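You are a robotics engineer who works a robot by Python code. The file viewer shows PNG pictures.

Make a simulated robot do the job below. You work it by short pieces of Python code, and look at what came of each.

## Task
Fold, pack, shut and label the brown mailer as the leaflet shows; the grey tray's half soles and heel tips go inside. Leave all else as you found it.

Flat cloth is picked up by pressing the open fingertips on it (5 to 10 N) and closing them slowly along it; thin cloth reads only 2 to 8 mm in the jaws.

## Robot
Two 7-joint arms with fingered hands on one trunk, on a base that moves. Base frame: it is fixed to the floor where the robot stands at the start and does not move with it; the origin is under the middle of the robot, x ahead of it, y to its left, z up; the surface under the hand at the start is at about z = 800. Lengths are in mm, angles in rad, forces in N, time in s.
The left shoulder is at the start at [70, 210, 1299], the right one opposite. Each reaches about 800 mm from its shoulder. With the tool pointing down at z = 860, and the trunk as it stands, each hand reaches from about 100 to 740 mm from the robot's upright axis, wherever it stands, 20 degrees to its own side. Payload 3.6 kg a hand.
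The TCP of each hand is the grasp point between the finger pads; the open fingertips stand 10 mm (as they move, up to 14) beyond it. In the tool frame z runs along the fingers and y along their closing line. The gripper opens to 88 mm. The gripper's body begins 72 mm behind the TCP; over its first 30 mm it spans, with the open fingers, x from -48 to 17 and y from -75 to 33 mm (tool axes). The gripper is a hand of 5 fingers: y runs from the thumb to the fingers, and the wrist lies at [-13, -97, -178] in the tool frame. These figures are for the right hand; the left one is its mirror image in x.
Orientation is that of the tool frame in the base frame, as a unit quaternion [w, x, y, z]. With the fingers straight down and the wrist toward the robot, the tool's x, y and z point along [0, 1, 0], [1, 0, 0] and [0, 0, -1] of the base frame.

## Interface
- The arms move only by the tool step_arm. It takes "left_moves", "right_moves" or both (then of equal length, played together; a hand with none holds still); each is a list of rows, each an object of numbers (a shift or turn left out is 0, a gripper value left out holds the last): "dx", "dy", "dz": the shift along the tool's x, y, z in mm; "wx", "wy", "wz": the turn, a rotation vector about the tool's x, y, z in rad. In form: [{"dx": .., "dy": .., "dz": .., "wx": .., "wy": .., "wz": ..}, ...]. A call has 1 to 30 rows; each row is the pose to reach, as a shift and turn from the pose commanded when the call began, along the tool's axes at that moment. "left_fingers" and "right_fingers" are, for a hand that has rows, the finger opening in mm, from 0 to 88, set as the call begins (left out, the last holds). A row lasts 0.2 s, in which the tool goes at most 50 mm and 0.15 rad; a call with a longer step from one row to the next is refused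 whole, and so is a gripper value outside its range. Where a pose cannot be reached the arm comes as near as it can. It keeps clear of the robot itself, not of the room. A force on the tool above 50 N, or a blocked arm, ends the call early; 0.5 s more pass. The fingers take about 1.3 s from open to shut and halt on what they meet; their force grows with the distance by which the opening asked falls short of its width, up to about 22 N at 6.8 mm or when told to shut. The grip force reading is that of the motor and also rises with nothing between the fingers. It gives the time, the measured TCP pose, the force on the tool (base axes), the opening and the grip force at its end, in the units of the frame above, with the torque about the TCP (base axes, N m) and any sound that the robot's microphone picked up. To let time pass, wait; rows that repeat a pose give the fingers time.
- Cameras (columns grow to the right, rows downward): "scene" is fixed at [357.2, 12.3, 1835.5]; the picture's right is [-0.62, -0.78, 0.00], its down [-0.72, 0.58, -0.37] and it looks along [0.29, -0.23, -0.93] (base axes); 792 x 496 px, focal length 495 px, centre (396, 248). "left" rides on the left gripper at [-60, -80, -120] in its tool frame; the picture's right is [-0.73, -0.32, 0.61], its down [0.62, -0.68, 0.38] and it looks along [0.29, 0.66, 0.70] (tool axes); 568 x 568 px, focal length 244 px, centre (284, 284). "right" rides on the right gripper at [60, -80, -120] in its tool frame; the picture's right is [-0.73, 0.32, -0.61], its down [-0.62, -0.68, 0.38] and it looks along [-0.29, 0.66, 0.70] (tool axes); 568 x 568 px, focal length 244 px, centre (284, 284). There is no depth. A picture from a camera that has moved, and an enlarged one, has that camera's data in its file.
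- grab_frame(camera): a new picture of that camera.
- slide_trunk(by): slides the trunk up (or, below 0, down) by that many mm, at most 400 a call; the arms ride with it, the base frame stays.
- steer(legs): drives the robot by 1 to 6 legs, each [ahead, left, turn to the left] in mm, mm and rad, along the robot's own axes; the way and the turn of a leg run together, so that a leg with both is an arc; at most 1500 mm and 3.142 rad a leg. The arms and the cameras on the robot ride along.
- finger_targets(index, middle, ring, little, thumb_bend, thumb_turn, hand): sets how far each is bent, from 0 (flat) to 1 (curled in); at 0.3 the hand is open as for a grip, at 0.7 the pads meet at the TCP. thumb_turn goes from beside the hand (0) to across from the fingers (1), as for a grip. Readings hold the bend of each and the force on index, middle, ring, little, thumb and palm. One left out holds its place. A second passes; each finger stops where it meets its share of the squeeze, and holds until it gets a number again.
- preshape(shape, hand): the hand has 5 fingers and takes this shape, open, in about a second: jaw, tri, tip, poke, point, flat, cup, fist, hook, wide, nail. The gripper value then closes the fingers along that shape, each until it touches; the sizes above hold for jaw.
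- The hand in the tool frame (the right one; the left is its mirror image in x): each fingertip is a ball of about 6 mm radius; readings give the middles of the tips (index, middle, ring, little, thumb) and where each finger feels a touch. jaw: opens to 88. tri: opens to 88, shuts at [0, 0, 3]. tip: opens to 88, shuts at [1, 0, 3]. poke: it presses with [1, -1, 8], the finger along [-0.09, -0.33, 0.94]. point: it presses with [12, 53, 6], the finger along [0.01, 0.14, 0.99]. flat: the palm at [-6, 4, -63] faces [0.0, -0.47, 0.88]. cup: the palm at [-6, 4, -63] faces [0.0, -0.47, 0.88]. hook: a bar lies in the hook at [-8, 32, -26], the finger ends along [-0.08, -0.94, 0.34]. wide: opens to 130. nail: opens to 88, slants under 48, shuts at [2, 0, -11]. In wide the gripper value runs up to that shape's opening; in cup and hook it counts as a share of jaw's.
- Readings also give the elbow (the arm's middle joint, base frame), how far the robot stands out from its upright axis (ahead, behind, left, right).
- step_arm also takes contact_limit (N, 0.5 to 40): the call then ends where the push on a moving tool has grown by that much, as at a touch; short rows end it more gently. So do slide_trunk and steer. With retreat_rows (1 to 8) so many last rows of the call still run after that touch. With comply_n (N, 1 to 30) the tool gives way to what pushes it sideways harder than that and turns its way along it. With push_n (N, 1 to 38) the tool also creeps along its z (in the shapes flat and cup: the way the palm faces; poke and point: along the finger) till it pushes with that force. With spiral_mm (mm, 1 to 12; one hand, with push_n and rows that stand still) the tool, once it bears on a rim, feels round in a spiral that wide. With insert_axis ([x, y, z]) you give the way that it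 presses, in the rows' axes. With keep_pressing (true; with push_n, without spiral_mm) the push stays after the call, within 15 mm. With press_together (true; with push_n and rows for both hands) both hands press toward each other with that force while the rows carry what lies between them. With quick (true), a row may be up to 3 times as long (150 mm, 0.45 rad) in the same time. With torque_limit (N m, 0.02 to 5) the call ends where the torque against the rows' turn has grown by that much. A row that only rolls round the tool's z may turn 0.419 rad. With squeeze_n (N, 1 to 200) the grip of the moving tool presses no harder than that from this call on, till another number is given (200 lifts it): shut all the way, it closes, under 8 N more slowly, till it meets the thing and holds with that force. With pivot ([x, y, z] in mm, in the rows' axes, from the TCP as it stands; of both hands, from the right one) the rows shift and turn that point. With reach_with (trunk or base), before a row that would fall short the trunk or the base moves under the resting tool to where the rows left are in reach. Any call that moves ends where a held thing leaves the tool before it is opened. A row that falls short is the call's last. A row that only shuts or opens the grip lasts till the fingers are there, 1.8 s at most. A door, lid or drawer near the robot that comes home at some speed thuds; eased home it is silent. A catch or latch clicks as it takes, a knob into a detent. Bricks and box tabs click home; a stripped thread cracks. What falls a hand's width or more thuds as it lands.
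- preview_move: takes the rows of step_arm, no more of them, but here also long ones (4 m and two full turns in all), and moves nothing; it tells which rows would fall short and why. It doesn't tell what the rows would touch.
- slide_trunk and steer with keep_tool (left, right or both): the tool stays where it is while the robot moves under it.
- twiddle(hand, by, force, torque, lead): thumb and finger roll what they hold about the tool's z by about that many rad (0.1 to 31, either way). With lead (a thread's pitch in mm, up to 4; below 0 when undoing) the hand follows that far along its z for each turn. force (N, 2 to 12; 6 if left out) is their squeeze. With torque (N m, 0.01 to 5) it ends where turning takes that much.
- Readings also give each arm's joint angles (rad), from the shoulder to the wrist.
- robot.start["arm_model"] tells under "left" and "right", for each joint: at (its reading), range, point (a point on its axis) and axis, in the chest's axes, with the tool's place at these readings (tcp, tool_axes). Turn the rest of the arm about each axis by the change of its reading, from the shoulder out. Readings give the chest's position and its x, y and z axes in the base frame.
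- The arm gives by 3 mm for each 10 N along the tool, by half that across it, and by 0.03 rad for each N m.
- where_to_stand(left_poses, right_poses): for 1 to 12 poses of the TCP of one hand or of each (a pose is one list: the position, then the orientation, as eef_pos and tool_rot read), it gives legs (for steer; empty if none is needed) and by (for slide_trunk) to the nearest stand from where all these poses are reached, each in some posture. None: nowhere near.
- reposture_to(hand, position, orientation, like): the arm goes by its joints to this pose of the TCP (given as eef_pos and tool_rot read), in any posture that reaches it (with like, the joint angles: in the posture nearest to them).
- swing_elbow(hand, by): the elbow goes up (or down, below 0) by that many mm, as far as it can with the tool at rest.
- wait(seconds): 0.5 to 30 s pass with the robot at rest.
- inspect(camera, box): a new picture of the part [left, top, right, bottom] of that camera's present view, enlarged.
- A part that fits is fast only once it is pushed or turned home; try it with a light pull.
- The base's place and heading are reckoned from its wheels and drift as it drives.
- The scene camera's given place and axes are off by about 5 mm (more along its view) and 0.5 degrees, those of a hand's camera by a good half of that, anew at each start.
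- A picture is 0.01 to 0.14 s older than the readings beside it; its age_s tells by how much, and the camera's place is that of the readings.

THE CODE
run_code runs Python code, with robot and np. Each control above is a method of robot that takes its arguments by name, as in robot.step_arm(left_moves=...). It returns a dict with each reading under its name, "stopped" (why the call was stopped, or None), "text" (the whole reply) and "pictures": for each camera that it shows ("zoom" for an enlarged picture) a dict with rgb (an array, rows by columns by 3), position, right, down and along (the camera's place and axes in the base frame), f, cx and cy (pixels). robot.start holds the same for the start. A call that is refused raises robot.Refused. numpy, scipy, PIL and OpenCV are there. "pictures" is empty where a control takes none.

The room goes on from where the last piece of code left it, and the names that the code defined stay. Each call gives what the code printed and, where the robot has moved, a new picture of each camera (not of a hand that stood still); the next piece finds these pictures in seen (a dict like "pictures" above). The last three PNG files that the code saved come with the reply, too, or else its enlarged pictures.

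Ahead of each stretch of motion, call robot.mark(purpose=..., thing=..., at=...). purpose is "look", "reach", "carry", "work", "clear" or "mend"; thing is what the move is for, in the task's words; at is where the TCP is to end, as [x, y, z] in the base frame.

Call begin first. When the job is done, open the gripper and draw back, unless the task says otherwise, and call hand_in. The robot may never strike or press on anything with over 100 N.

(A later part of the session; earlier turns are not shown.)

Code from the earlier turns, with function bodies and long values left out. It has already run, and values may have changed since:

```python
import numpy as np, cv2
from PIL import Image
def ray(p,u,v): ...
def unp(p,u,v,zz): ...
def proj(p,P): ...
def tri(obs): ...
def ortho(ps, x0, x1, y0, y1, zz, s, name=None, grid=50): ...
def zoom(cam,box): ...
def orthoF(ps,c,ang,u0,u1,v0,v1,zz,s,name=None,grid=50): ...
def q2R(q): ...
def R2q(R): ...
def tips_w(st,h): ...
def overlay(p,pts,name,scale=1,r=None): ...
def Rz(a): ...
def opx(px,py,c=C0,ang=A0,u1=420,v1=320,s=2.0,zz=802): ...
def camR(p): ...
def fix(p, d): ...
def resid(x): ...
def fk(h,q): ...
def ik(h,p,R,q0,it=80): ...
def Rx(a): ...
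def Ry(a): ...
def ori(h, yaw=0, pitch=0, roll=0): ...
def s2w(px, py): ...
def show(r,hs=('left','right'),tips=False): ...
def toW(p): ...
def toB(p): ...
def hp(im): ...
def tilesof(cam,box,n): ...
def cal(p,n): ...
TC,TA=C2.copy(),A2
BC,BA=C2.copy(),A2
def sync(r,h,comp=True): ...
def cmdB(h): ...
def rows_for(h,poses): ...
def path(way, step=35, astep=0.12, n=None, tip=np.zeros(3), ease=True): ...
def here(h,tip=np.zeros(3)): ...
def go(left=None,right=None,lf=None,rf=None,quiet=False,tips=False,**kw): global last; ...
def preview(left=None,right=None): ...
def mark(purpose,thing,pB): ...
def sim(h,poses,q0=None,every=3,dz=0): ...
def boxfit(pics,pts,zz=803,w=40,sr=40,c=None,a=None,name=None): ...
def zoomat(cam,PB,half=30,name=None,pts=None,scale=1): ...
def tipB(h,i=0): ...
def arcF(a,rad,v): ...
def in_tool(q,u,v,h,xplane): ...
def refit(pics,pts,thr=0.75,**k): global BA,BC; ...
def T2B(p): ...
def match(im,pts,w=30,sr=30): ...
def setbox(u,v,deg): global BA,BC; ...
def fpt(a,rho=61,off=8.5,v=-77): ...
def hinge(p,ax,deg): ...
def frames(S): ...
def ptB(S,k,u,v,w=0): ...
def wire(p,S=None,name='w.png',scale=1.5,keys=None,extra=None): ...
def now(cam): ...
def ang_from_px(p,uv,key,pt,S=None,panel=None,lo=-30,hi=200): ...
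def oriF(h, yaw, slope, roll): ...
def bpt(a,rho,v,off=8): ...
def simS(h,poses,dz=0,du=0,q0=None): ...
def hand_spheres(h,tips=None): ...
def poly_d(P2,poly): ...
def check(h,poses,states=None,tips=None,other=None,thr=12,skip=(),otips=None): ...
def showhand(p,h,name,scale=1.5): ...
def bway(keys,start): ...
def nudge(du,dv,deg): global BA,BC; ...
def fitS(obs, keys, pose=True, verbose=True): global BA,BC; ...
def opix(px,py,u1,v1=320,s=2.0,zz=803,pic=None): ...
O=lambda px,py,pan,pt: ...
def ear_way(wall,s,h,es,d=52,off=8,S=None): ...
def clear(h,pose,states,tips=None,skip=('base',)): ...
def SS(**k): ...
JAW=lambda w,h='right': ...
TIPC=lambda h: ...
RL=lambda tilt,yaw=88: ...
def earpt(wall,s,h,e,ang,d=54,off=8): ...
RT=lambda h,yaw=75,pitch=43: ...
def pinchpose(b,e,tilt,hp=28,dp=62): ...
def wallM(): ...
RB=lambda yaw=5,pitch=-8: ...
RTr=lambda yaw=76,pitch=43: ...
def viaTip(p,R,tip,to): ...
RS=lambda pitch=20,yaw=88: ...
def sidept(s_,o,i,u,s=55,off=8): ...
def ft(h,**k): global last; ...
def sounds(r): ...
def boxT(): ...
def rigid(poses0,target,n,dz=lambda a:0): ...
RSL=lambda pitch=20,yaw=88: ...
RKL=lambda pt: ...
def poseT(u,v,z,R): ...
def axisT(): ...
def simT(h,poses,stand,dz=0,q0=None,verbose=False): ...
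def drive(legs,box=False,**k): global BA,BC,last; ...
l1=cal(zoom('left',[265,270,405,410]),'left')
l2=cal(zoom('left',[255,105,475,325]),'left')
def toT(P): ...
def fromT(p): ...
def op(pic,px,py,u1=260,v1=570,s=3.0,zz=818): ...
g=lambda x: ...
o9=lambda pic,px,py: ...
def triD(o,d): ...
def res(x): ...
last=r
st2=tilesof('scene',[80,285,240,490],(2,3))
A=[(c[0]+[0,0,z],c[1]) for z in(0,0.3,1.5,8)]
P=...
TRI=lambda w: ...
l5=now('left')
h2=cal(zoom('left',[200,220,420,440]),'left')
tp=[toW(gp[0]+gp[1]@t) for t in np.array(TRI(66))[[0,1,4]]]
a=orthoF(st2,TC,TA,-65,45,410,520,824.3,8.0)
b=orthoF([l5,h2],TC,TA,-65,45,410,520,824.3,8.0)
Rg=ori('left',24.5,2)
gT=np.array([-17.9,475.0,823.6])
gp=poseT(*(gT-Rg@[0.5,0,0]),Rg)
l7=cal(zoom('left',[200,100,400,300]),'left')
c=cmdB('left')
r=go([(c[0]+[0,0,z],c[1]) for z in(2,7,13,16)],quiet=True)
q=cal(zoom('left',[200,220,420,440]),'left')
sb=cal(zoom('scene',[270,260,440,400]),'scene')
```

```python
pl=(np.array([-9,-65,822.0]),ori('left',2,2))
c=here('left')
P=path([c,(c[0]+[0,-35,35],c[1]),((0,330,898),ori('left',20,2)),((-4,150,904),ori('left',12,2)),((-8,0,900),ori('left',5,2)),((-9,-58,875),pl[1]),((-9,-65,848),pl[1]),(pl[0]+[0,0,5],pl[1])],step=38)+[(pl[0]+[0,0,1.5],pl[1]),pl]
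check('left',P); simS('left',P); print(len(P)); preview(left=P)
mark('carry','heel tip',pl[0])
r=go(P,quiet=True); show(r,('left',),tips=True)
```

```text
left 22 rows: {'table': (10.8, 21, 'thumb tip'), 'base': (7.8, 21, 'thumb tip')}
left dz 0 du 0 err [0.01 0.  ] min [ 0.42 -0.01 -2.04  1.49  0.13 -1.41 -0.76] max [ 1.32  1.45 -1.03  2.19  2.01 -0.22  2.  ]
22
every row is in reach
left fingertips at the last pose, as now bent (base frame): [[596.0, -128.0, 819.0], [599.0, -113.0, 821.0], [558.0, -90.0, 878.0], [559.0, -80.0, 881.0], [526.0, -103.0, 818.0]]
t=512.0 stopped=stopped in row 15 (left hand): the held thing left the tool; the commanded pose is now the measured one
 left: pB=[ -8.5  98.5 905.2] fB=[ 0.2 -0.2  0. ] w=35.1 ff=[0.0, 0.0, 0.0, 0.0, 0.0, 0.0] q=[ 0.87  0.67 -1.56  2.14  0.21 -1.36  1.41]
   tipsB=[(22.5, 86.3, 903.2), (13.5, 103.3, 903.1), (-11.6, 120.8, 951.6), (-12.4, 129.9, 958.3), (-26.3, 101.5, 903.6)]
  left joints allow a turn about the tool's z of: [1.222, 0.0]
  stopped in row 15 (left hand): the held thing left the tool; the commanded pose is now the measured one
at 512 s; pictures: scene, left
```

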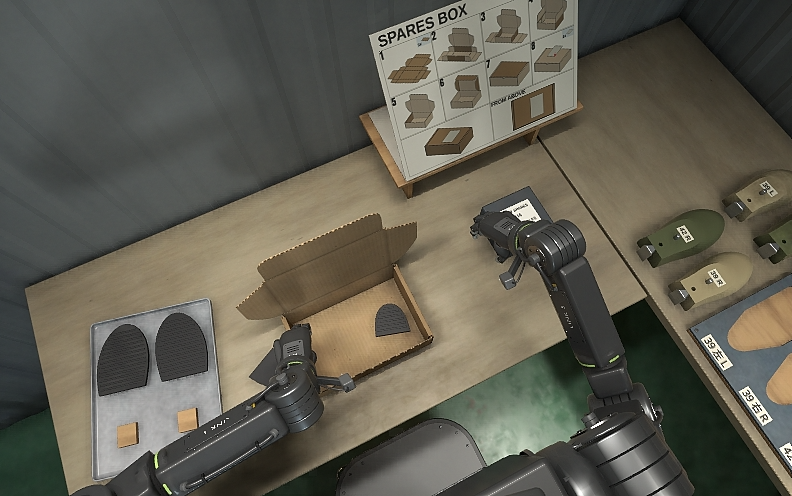

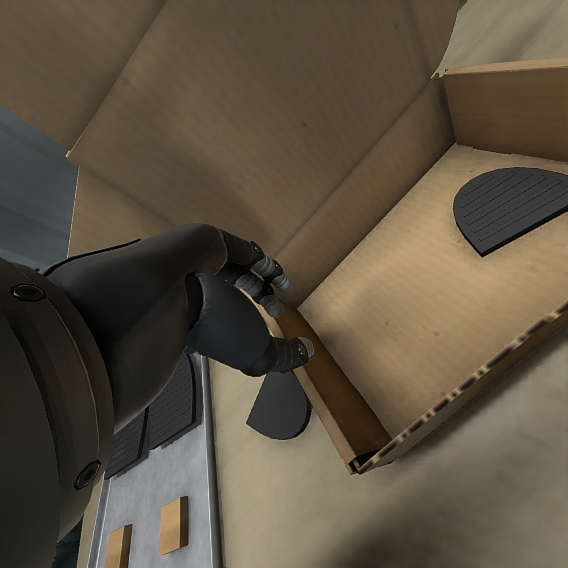

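```python
print(sounds(r)); sync(last,'right')
h1=cal(zoom('left',[215,335,335,455]),'left')
l4=now('left'); sh=cal(zoom('scene',[225,330,315,400]),'scene')
a=orthoF([l4,h1],BC,BA,-90,70,110,270,808,6.0,None); b=orthoF([sh],BC,BA,-90,70,110,270,808,6.0,None)
Image.fromarray(np.hstack([g(a),g(b)])).save('o.png'); print(toB(l4['position']))
l8=cal(zoom('left',[90,330,330,568]),'left'); Image.fromarray(g(cv2.resize(l8['rgb'],None,fx=1.6,fy=1.6))).save('a.png')
```

```text
['stopped in row 15 (left hand): the held thing left the tool; the commanded pose is now the measured one']
[-100.128   56.05  1020.359]
at 513 s; pictures: o.png, a.png
```

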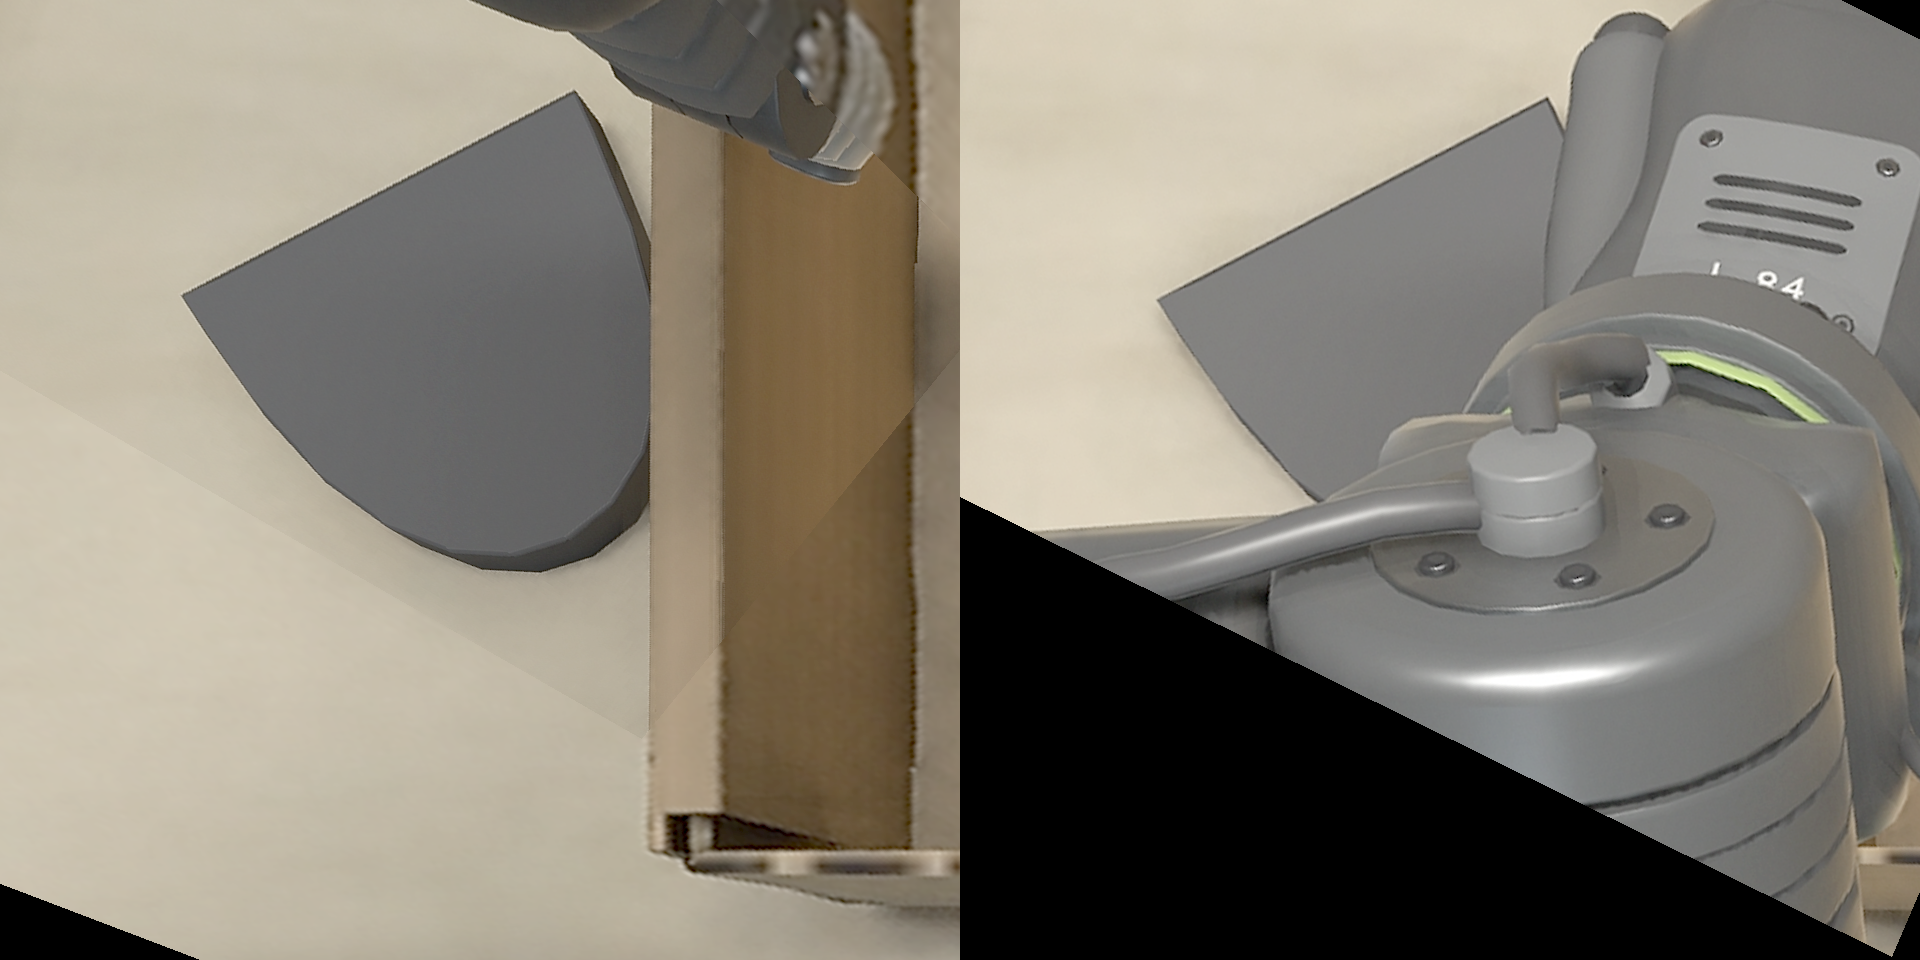

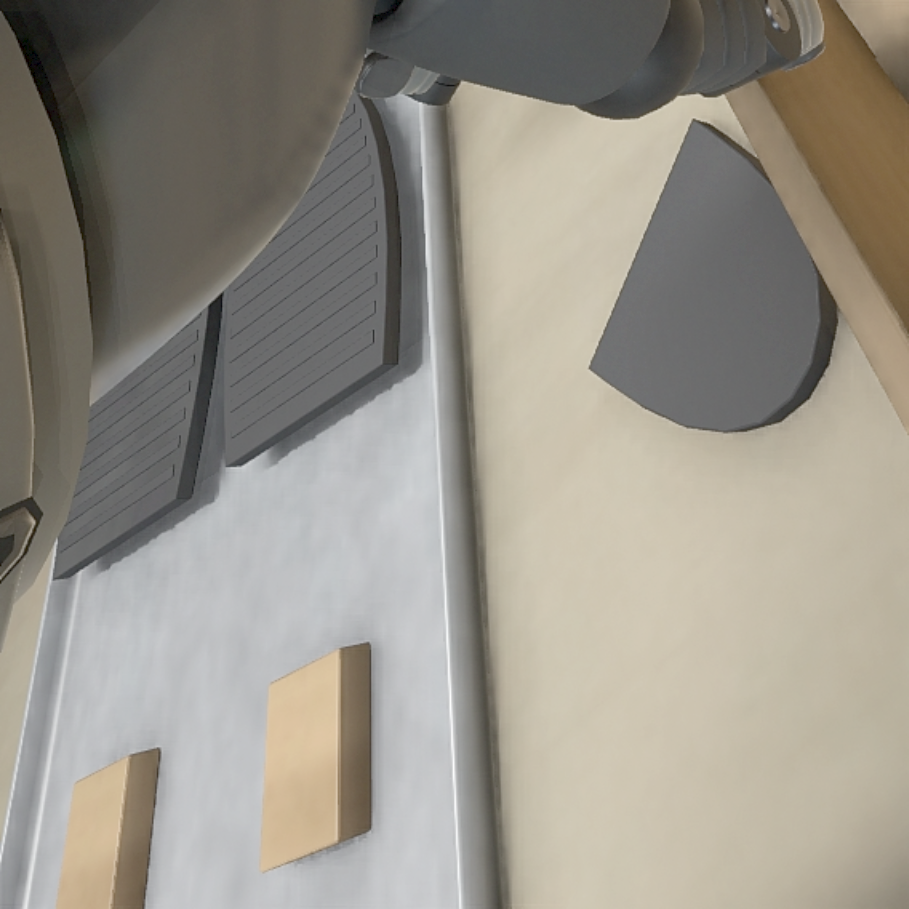

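```python
mid=np.array([37.5,206.5]); ax=np.array([-0.888,-0.461]); ctr=mid+32.5*ax
Rg=ori('left',-27.4,0.7)
gp=(np.r_[ctr,809.5]-Rg@[0.5,0,0],Rg)
P=path([here('left'),((0,160,903),ori('left',-5)),(gp[0]+[0,0,55],ori('left',-24)),(gp[0]+[0,0,14],Rg)],step=25,astep=0.14)
check('left',P+[gp],tips=TRI(82)); simS('left',P+[gp]); print(len(P))
mark('mend','heel tip',gp[0])
r=go(P,lf=82,quiet=True); print(toB(r['left_eef_pos']).round(1),P[-1][0].round(1),r['stopped'],r['left_width'])
h2=cal(zoom('left',[200,220,420,440]),'left')
tp=[toW(gp[0]+gp[1]@t) for t in np.array(TRI(66))[[0,1,4]]]
b=orthoF([now('left'),h2],BC,BA,-50,70,140,260,808.3,7.0)
for t in tp:
    x=toB(t); cv2.circle(b,(int((260-x[1])*7),int((70-x[0])*7)),42,(255,0,0),1)
Image.fromarray(g(b)).save('o.png')
```

```text
left 10 rows: {'table': (-0.1, 9, 'thumb tip')}
left dz 0 du 0 err [0. 0.] min [ 0.91  0.6  -2.11  1.84  0.23 -1.41  1.48] max [ 1.27  0.77 -1.6   2.16  0.4  -1.37  2.24]
9
[ 11.4 191.9 823.3] [  8.9 191.1 823.5] None 79.6
at 516 s; pictures: scene, left, o.png
```

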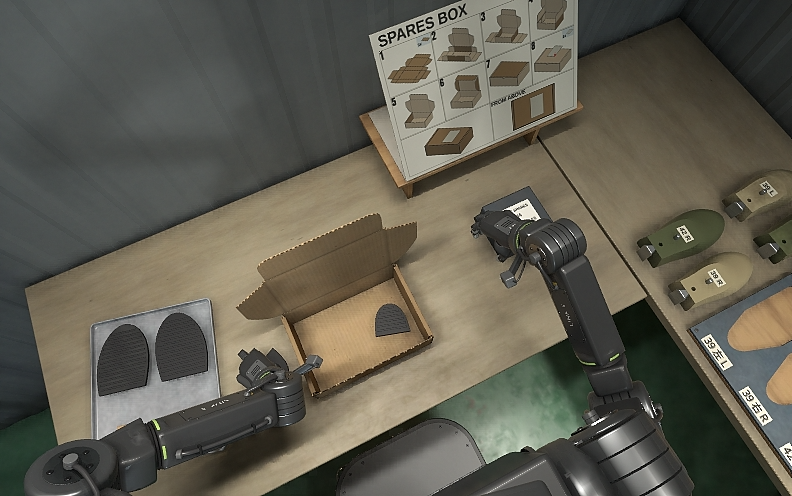

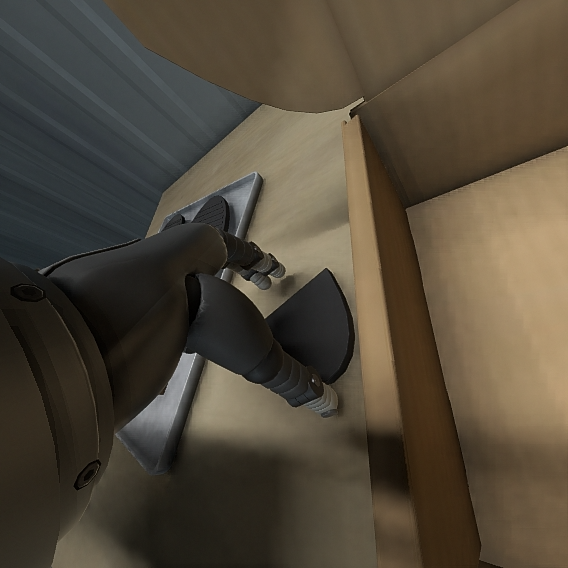

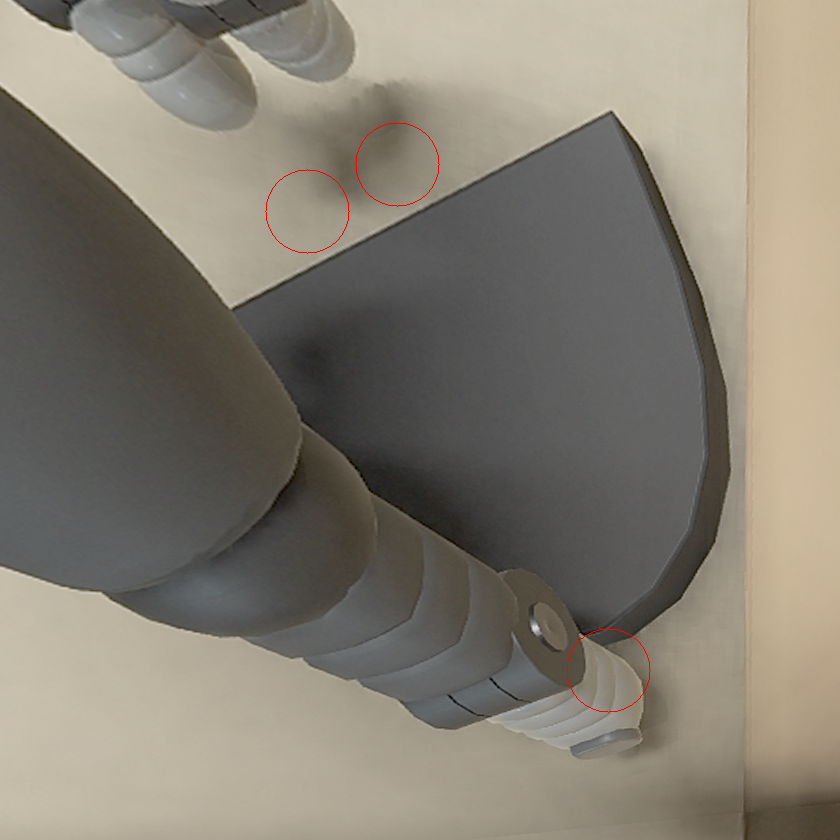

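```python
sync(last,'left')
gp=(gp[0]+[-0.7,-1.2,0],gp[1])
r=go([(gp[0]+[0,0,z],gp[1]) for z in(10,6,3,1,0,-1,-2,-3)],contact_limit=4,quiet=True); show(r,('left',),tips=True)
c=cmdB('left')
if abs(c[0][2]-809.3)<1.5:
    r=go([(c[0],gp[1])]*6,lf=0,squeeze_n=10,push_n=3,quiet=True); show(r,('left',),tips=True)
    c=cmdB('left')
    mark('carry','heel tip',[-9,-65,821])
    r=go([(c[0]+[0,0,z],c[1]) for z in(3,9,16,20)],quiet=True); show(r,('left',)); print(r['left_fingertips'])
q=cal(zoom('left',[200,220,420,440]),'left'); Image.fromarray(g(cv2.resize(q['rgb'],None,fx=1.6,fy=1.6))).save('a.png')
```

```text
t=518.3 stopped=stopped in row 8 (left hand): the force on the tool changed by as much as was asked; the commanded pose now lies on the row's line, as far along as the tool got
 left: pB=[  7.6 191.5 809.4] fB=[-0.1  0.8  1.4] w=80.7 ff=[0.0, 2.6, 0.0, 0.0, 0.3, 0.1] q=[ 1.16  0.57 -2.12  1.86  0.35 -1.39  2.29]
   tipsB=[(52.7, 207.4, 807.0), (45.6, 220.4, 808.2), (-8.7, 207.4, 855.5), (-12.9, 214.7, 861.1), (-35.3, 169.3, 806.6)]
  left_touch: [None, [7.6, 49.1, 9.8], None, None, None]
  left joints allow a turn about the tool's z of: [6.283, -0.873]
  stopped in row 8 (left hand): the force on the tool changed by as much as was asked; the commanded pose now lies on the row's line, as far along as the tool got
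t=520.1 stopped=None
 left: pB=[  7.6 191.2 809.8] fB=[-0.7  0.5  5.2] w=61.1 ff=[4.8, 5.7, 0.0, 0.0, 10.8, 0.0] q=[ 1.17  0.58 -2.12  1.86  0.35 -1.38  2.28]
   tipsB=[(43.0, 200.5, 806.0), (36.3, 215.8, 807.6), (-7.6, 206.6, 858.4), (-12.5, 214.3, 863.8), (-25.6, 174.5, 806.3)]
  left_mean force: [0.25, 0.23, 3.44]
  left_touch: [[-8.0, 31.7, 3.1], [7.9, 34.3, 5.8], None, None, [-1.5, -34.7, 4.2]]
  right_mean force: [0.08, 0.09, -0.15]
  left joints allow a turn about the tool's z of: [6.283, -0.873]
t=521.3 stopped=None
 left: pB=[  8.  191.4 826.9] fB=[-0.3 -0.2  1. ] w=59.5 ff=[5.5, 4.7, 0.0, 0.0, 10.0, 0.1] q=[ 1.2   0.61 -2.1   1.92  0.36 -1.41  2.26]
  left_touch: [[-6.8, 32.1, 3.6], [7.5, 32.7, 3.2], None, None, [-1.5, -33.6, 1.5]]
  left joints allow a turn about the tool's z of: [6.283, -0.873]
[[-7.2, 36.1, 2.8], [8.7, 36.8, 2.5], [21.2, -5.8, -54.0], [29.6, -5.5, -59.0], [0.2, -36.9, 1.1]]
at 521 s; pictures: scene, left, a.png
```

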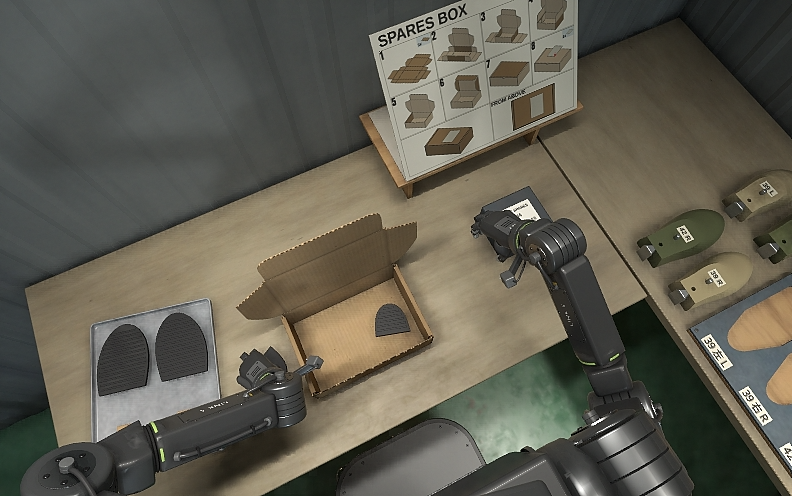

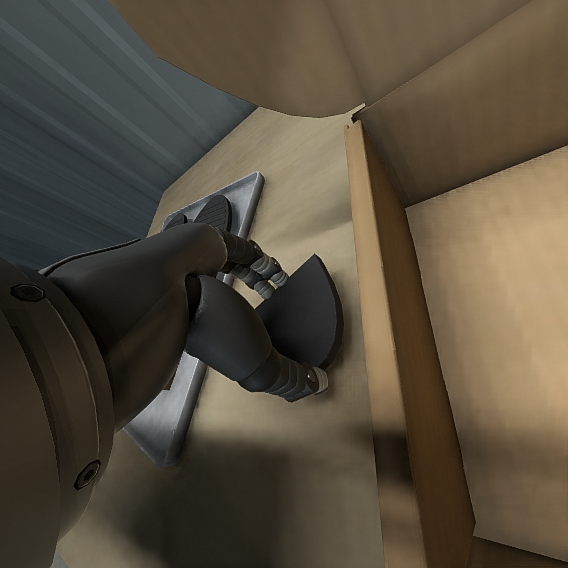

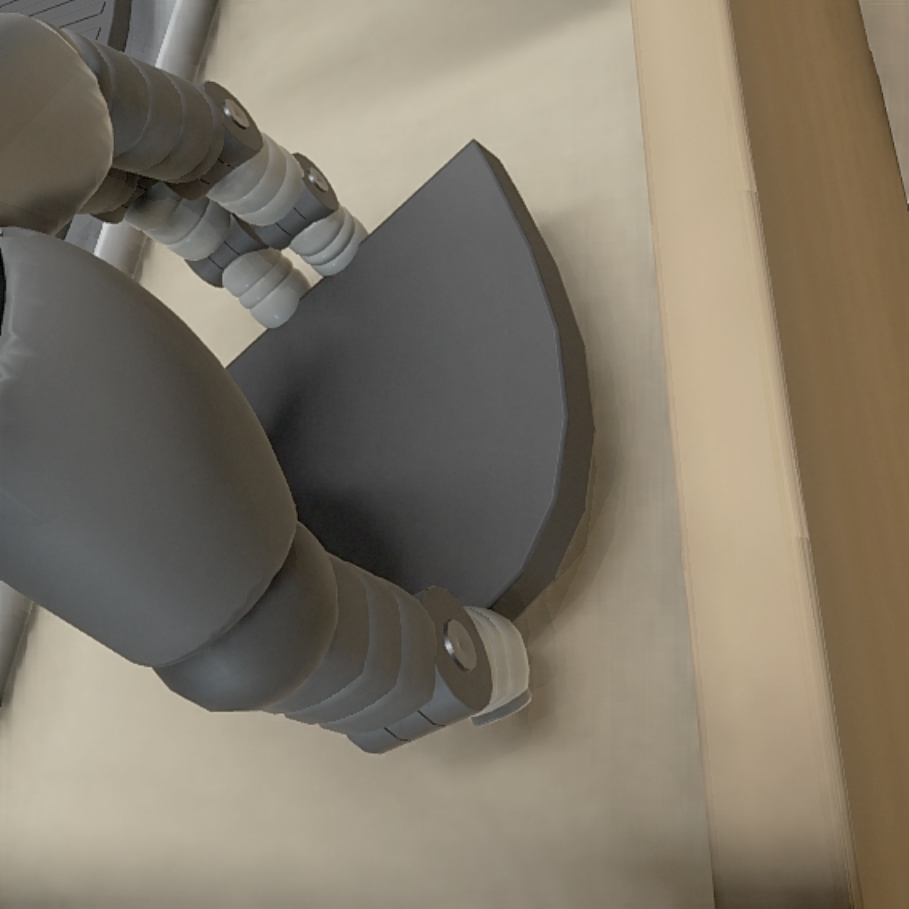

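```python
sync(last,'left')
pl=(np.array([-8,-65,821.7]),ori('left',-2,0.7))
c=here('left')
P=path([c,((6,189,882),c[1]),((0,130,902),ori('left',-20)),((-6,0,897),ori('left',-8)),((-8,-58,872),pl[1]),((-8,-65,848),pl[1]),(pl[0]+[0,0,5],pl[1])],step=30)+[(pl[0]+[0,0,1.5],pl[1]),pl]
check('left',P); simS('left',P); print(len(P)); print([tuple(int(x) for x in p[0]) for p in P[:8]])
mark('carry','heel tip',pl[0])
r=go(P,quiet=True); show(r,('left',),tips=True)
```

```text
left 17 rows: {'base': (10.0, 16, 'index tip')}
left dz 0 du 0 err [0.04 0.  ] min [ 1.   -0.05 -2.28  1.49  0.34 -1.41  1.9 ] max [ 1.55  0.59 -1.91  2.1   0.7  -1.4   2.39]
17
[(7, 191, 849), (6, 190, 870), (5, 187, 884), (3, 167, 895), (0, 136, 901), (-1, 110, 901), (-2, 82, 901), (-3, 55, 900)]
t=525.2 stopped=None
 left: pB=[ -8.7 -65.4 823.7] fB=[ 0.5  0.  -1. ] w=59.5 ff=[5.4, 4.5, 0.0, 0.0, 9.8, 0.1] q=[ 1.06 -0.03 -1.98  1.5   0.39 -1.4   1.96]
   tipsB=[(27.7, -71.4, 821.4), (27.8, -55.4, 821.7), (-15.9, -44.4, 877.6), (-16.0, -36.0, 882.6), (-45.6, -66.5, 822.1)]
  left_touch: [[-7.1, 33.3, 3.1], [6.1, 32.2, 3.3], None, None, [0.2, -33.3, 2.5]]
  left joints allow a turn about the tool's z of: [1.571, -0.524]
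at 525 s; pictures: scene, left
```

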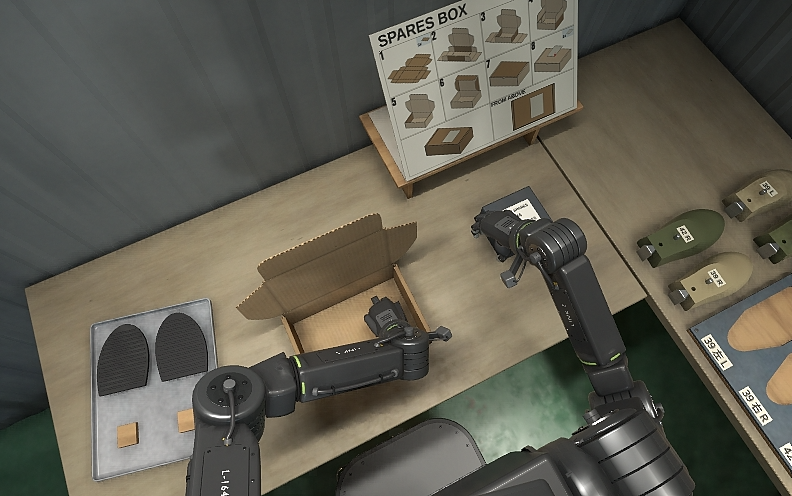

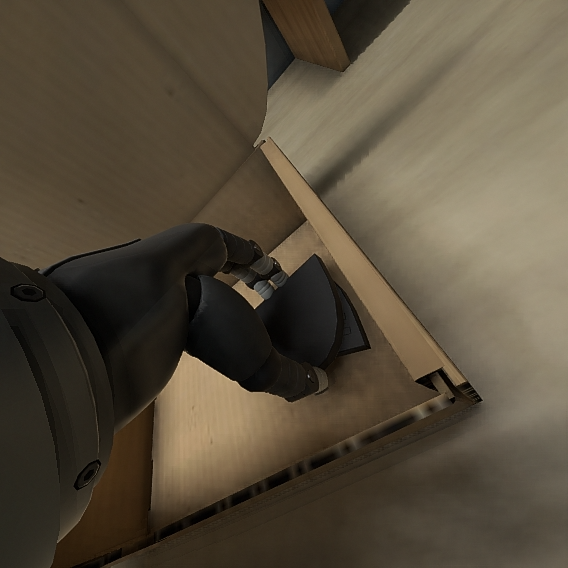

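```python
Image.fromarray(g(cv2.resize(l7['rgb'],None,fx=2,fy=2,interpolation=cv2.INTER_CUBIC))).save('a.png')
Image.fromarray(g(cv2.resize(l8['rgb'][150:400,0:300],None,fx=4,fy=4,interpolation=cv2.INTER_CUBIC))).save('b.png')
```

```text
at 525 s; pictures: a.png, b.png
```

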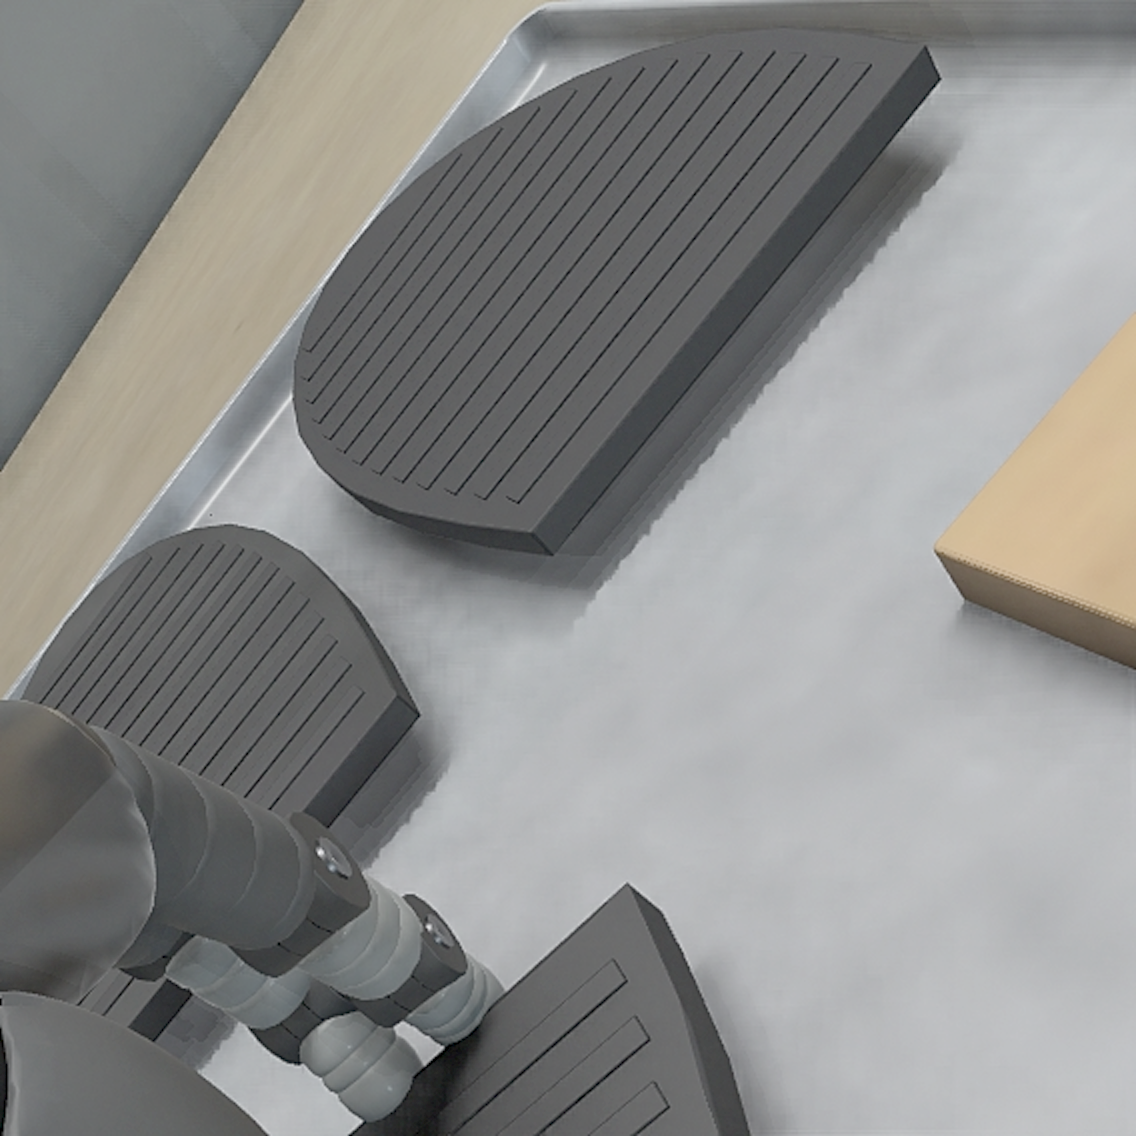

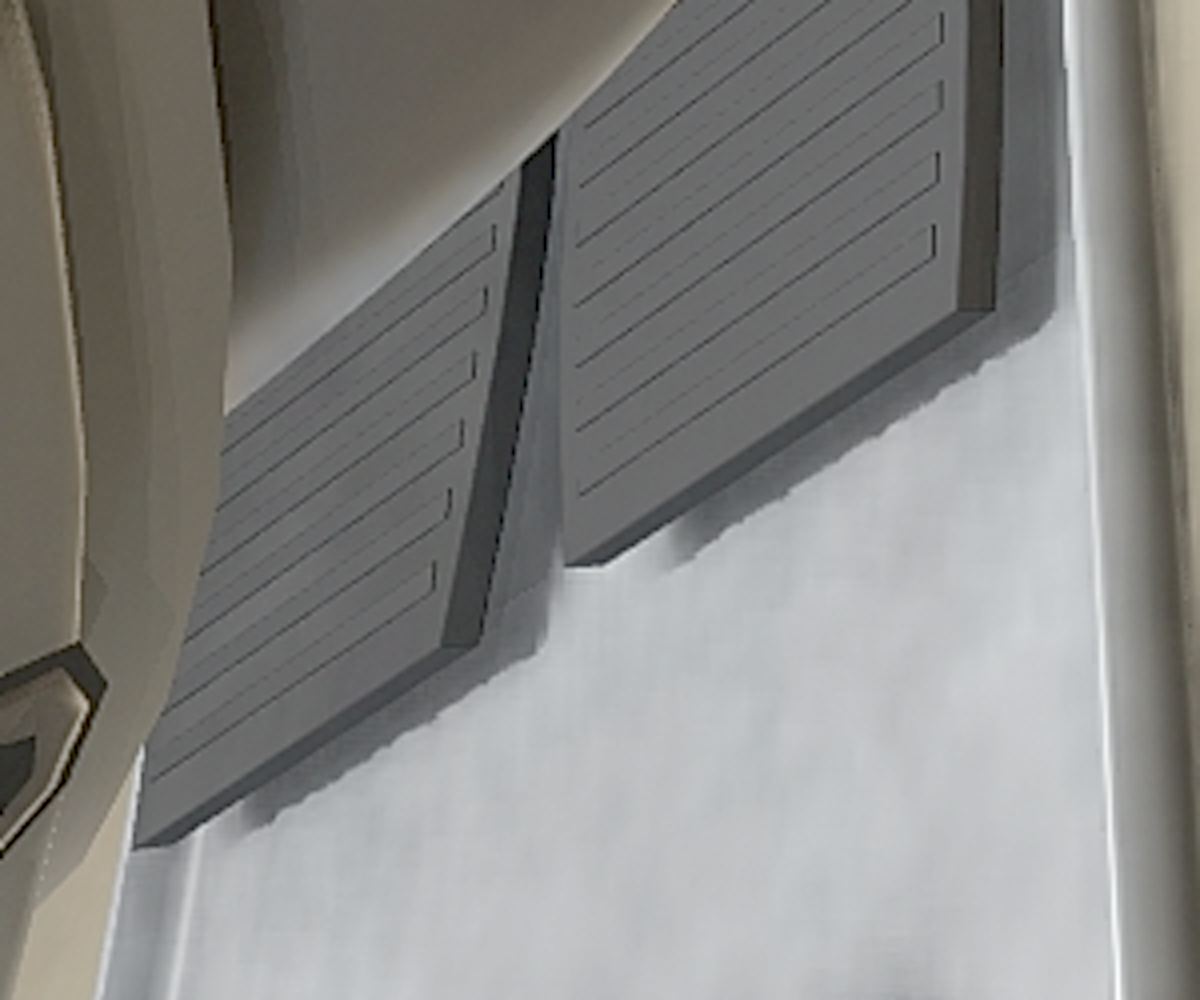

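```python
f8=lambda x,y:(l8,x/4,150+y/4); f7=lambda x,y:(l7,x/2,y/2); f1=lambda x,y:(l1,x/2,y/2); f2=lambda x,y:(l2,x/2,y/2)
for k,o in {'Rs R top':[f1(862,293),f7(925,46),f8(957,311)],'Rs R bot':[f1(880,314),f7(941,78),f8(994,310)],'Rs L top':[f2(287,769),f7(532,532),f8(565,568)],'Rs L bot':[f7(554,555),f8(604,568)],
 'Ls R top':[f2(208,697),f7(397,695),f8(440,646)],'Ls R bot':[f2(222,711),f7(420,715),f8(477,645)],'Ls L top':[f2(46,562),f8(131,849)],'heel2 corner top':[f7(628,883),(st2[0],*(proj(st2[0],fromT([45-386/8+0.3,520-749/8,824.3]))))]}.items():
    X,e=tri(o); print(k,toT(X).round(1),np.round(e,1))
```

```text
Rs R top [ 44.8 293.4 820.7] [0.9 1.2 0.4]
Rs R bot [ 44.6 293.3 815.3] [0.7 1.2 0.5]
Rs L top [ 63.5 380.3 821. ] [0.9 1.4 0.7]
Rs L bot [ 62.4 380.1 815.5] [0.9 0.9]
Ls R top [ 71.  412.1 821.1] [1.  1.5 0.6]
Ls R bot [ 70.7 412.1 815.6] [0.9 1.4 0.7]
Ls L top [ 88.9 496.9 822.6] [0.6 0.6]
heel2 corner top [ -2.8 426.6 824.4] [0.3 0.3]
at 525 s; pictures: none, as the robot has not moved
```

```python
c=here('left')
A=[(c[0]+[0,0,z],c[1]) for z in(-2,-2,-1,6)]
Rs=ori('left',-64,0); hov=poseT(127.5,440,850,Rs)
P=A+path([A[-1],(c[0]+[0,2,55],c[1]),((-8,-30,902),c[1]),((0,150,915),ori('left',-22)),((75,350,905),ori('left',-52)),hov],step=42,astep=0.14)
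check('left',P,tips=TRI(82)); simS('left',P); print(len(P)); preview(left=P)
```

```text
left 23 rows: {'table': (10.1, 0, 'thumb tip'), 'base': (7.1, 0, 'thumb tip')}
left dz 0 du 0 err [0.05 0.  ] min [ 0.98 -0.06 -2.29  1.2   0.32 -1.41  1.84] max [ 1.59  0.97 -1.57  2.15  0.69 -1.18  2.39]
23
every row is in reach
left fingertips at the last pose, as now bent (base frame): [[848.0, 386.0, 848.0], [837.0, 395.0, 848.0], [801.0, 371.0, 905.0], [793.0, 375.0, 910.0], [798.0, 333.0, 849.0]]
at 525 s; pictures: scene
```

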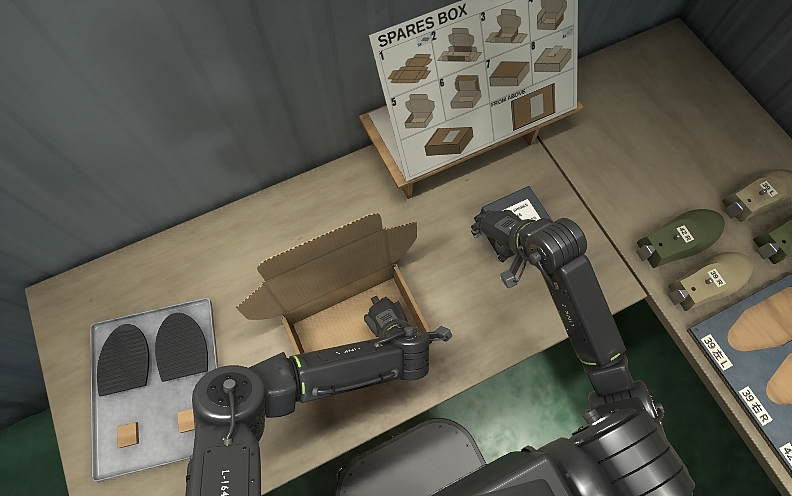

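```python
mark('reach','half sole',hov[0])
r=go(P,lf=82,quiet=True); show(r,('left',)); print(hov[0].round(1))
r=robot.preshape(shape='wide',hand='left'); last=r; print(r['left_fingertips'],r['left_width'],r['left_bend']); sync(r,'left')
m0=now('left'); m1=cal(zoom('left',[170,150,470,450]),'left')
o=orthoF([m0,m1],TC,TA,30,240,340,550,821,5.0,'o.png',grid=10); print(toT(m0['position']))
```

```text
t=530.3 stopped=None
 left: pB=[147.1 454.7 850.2] fB=[ 1.6 -0.2  0.1] w=80.4 ff=[0.0, 0.0, 0.0, 0.0, 0.0, 0.1] q=[ 1.37  0.77 -2.14  1.22  0.9  -1.01  2.05]
  left joints allow a turn about the tool's z of: [2.094, -0.873]
[148.8 452.9 850. ]
[[-4.9, 66.8, -8.4], [9.2, 68.2, -8.6], [23.8, 66.5, -10.9], [39.9, 57.0, -24.6], [0.0, -71.0, -12.1]] 119.0 [0.13, 0.17, 0.16, 0.14, 0.0, 1.0]
[144.936 340.735 967.597]
at 532 s; pictures: scene, left, o.png
```

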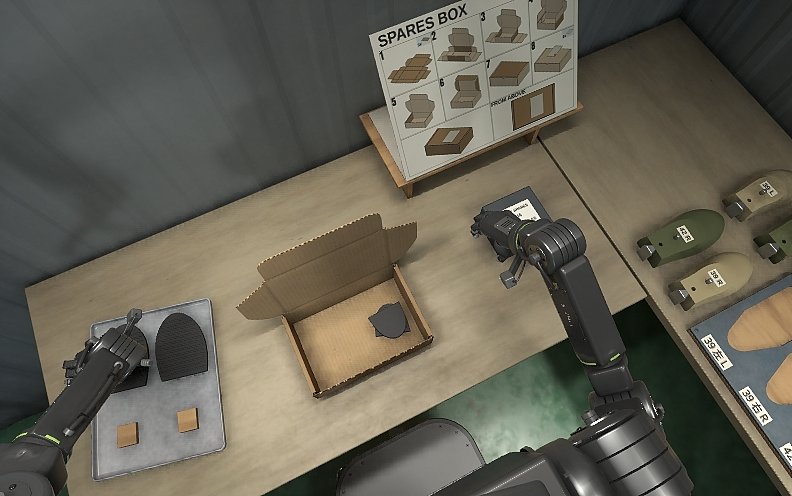

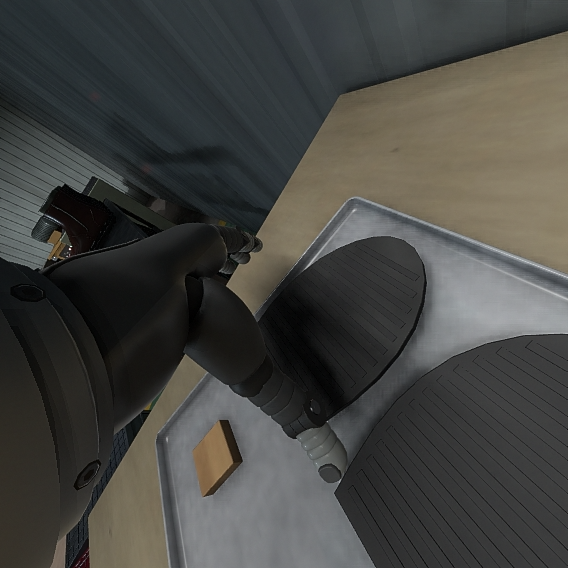

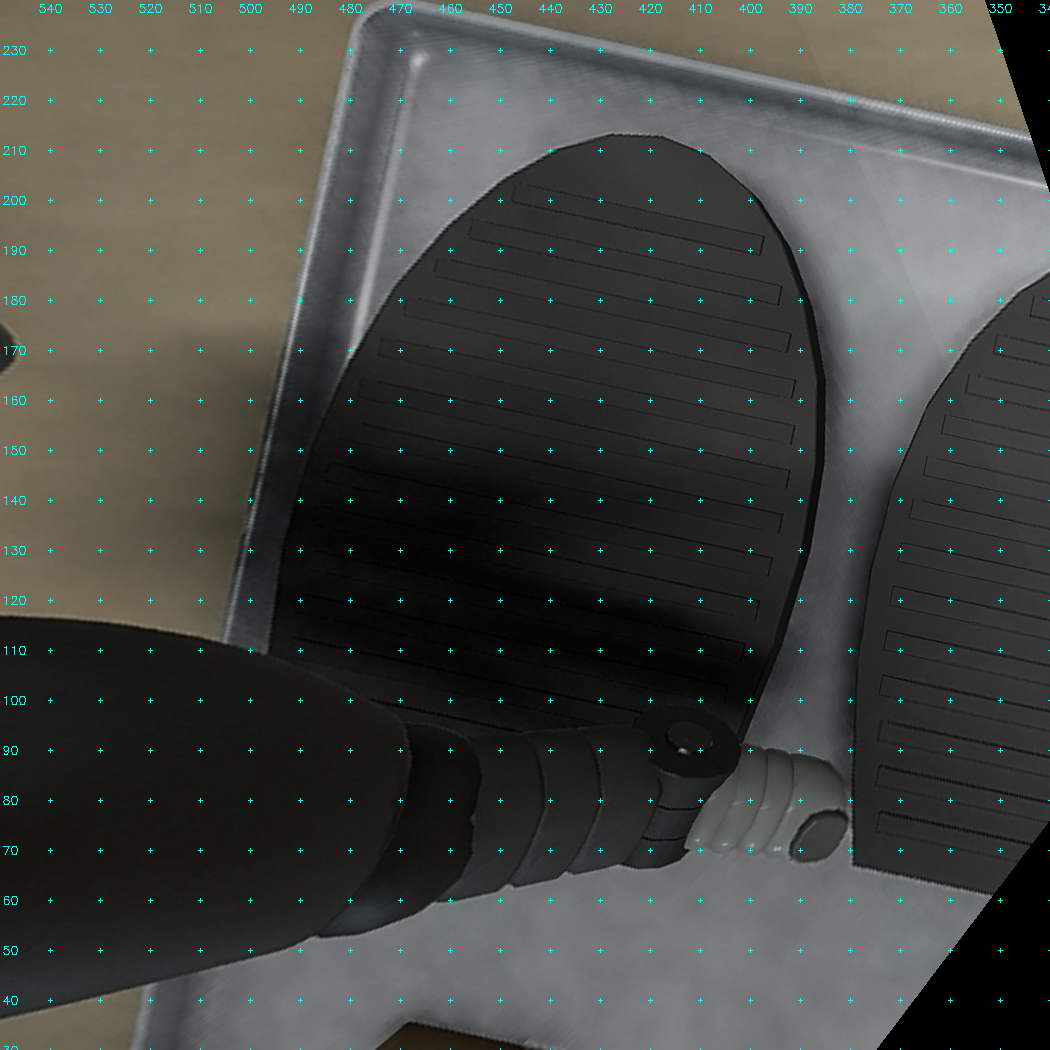

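```python
hv=poseT(127.5,440.5,830,Rs)
c=here('left')
r=go(path([c,hv],n=4),lf=110,quiet=True); show(r,('left',)); print(r['left_fingertips'],r['left_bend'])
print(toT(r['left_eef_pos']).round(1),[toT(t).round(1) for t in tips_w(r,'left')])
m2=now('left'); m3=cal(zoom('left',[180,200,460,480]),'left')
overlay(dict(m3,rgb=g(m3['rgb'])),list(tips_w(r,'left')),'a.png',2,6.3)
o=orthoF([m2,m3],TC,TA,60,220,360,520,821,6.0,None)
for t in tips_w(r,'left'):
    x=toT(t); cv2.circle(o,(int((520-x[1])*6),int((220-x[0])*6)),38,(255,0,0),1)
Image.fromarray(g(o)).save('o.png')
```

```text
t=533.0 stopped=None
 left: pB=[148.3 452.5 831.2] fB=[ 0.9 -0.3  0. ] w=109.1 ff=[0.0, 0.0, 0.1, 0.0, 0.0, 0.0] q=[ 1.32  0.74 -2.13  1.15  0.9  -0.98  2.05]
  left joints allow a turn about the tool's z of: [1.92, -0.698]
[[-5.2, 59.8, -3.7], [8.6, 60.6, -2.6], [23.3, 62.2, -5.5], [36.3, 58.5, -23.7], [0.7, -61.5, -4.6]] [0.22, 0.23, 0.21, 0.13, 0.0, 1.0]
[127.  439.6 831.2] [array([158. , 491. , 834.8]), array([146. , 497.8, 833.7]), array([133.5, 505.7, 836.6]), array([120.2, 508.2, 854.7]), array([ 99.3, 384.7, 835.9])]
at 533 s; pictures: scene, left, a.png, o.png
```

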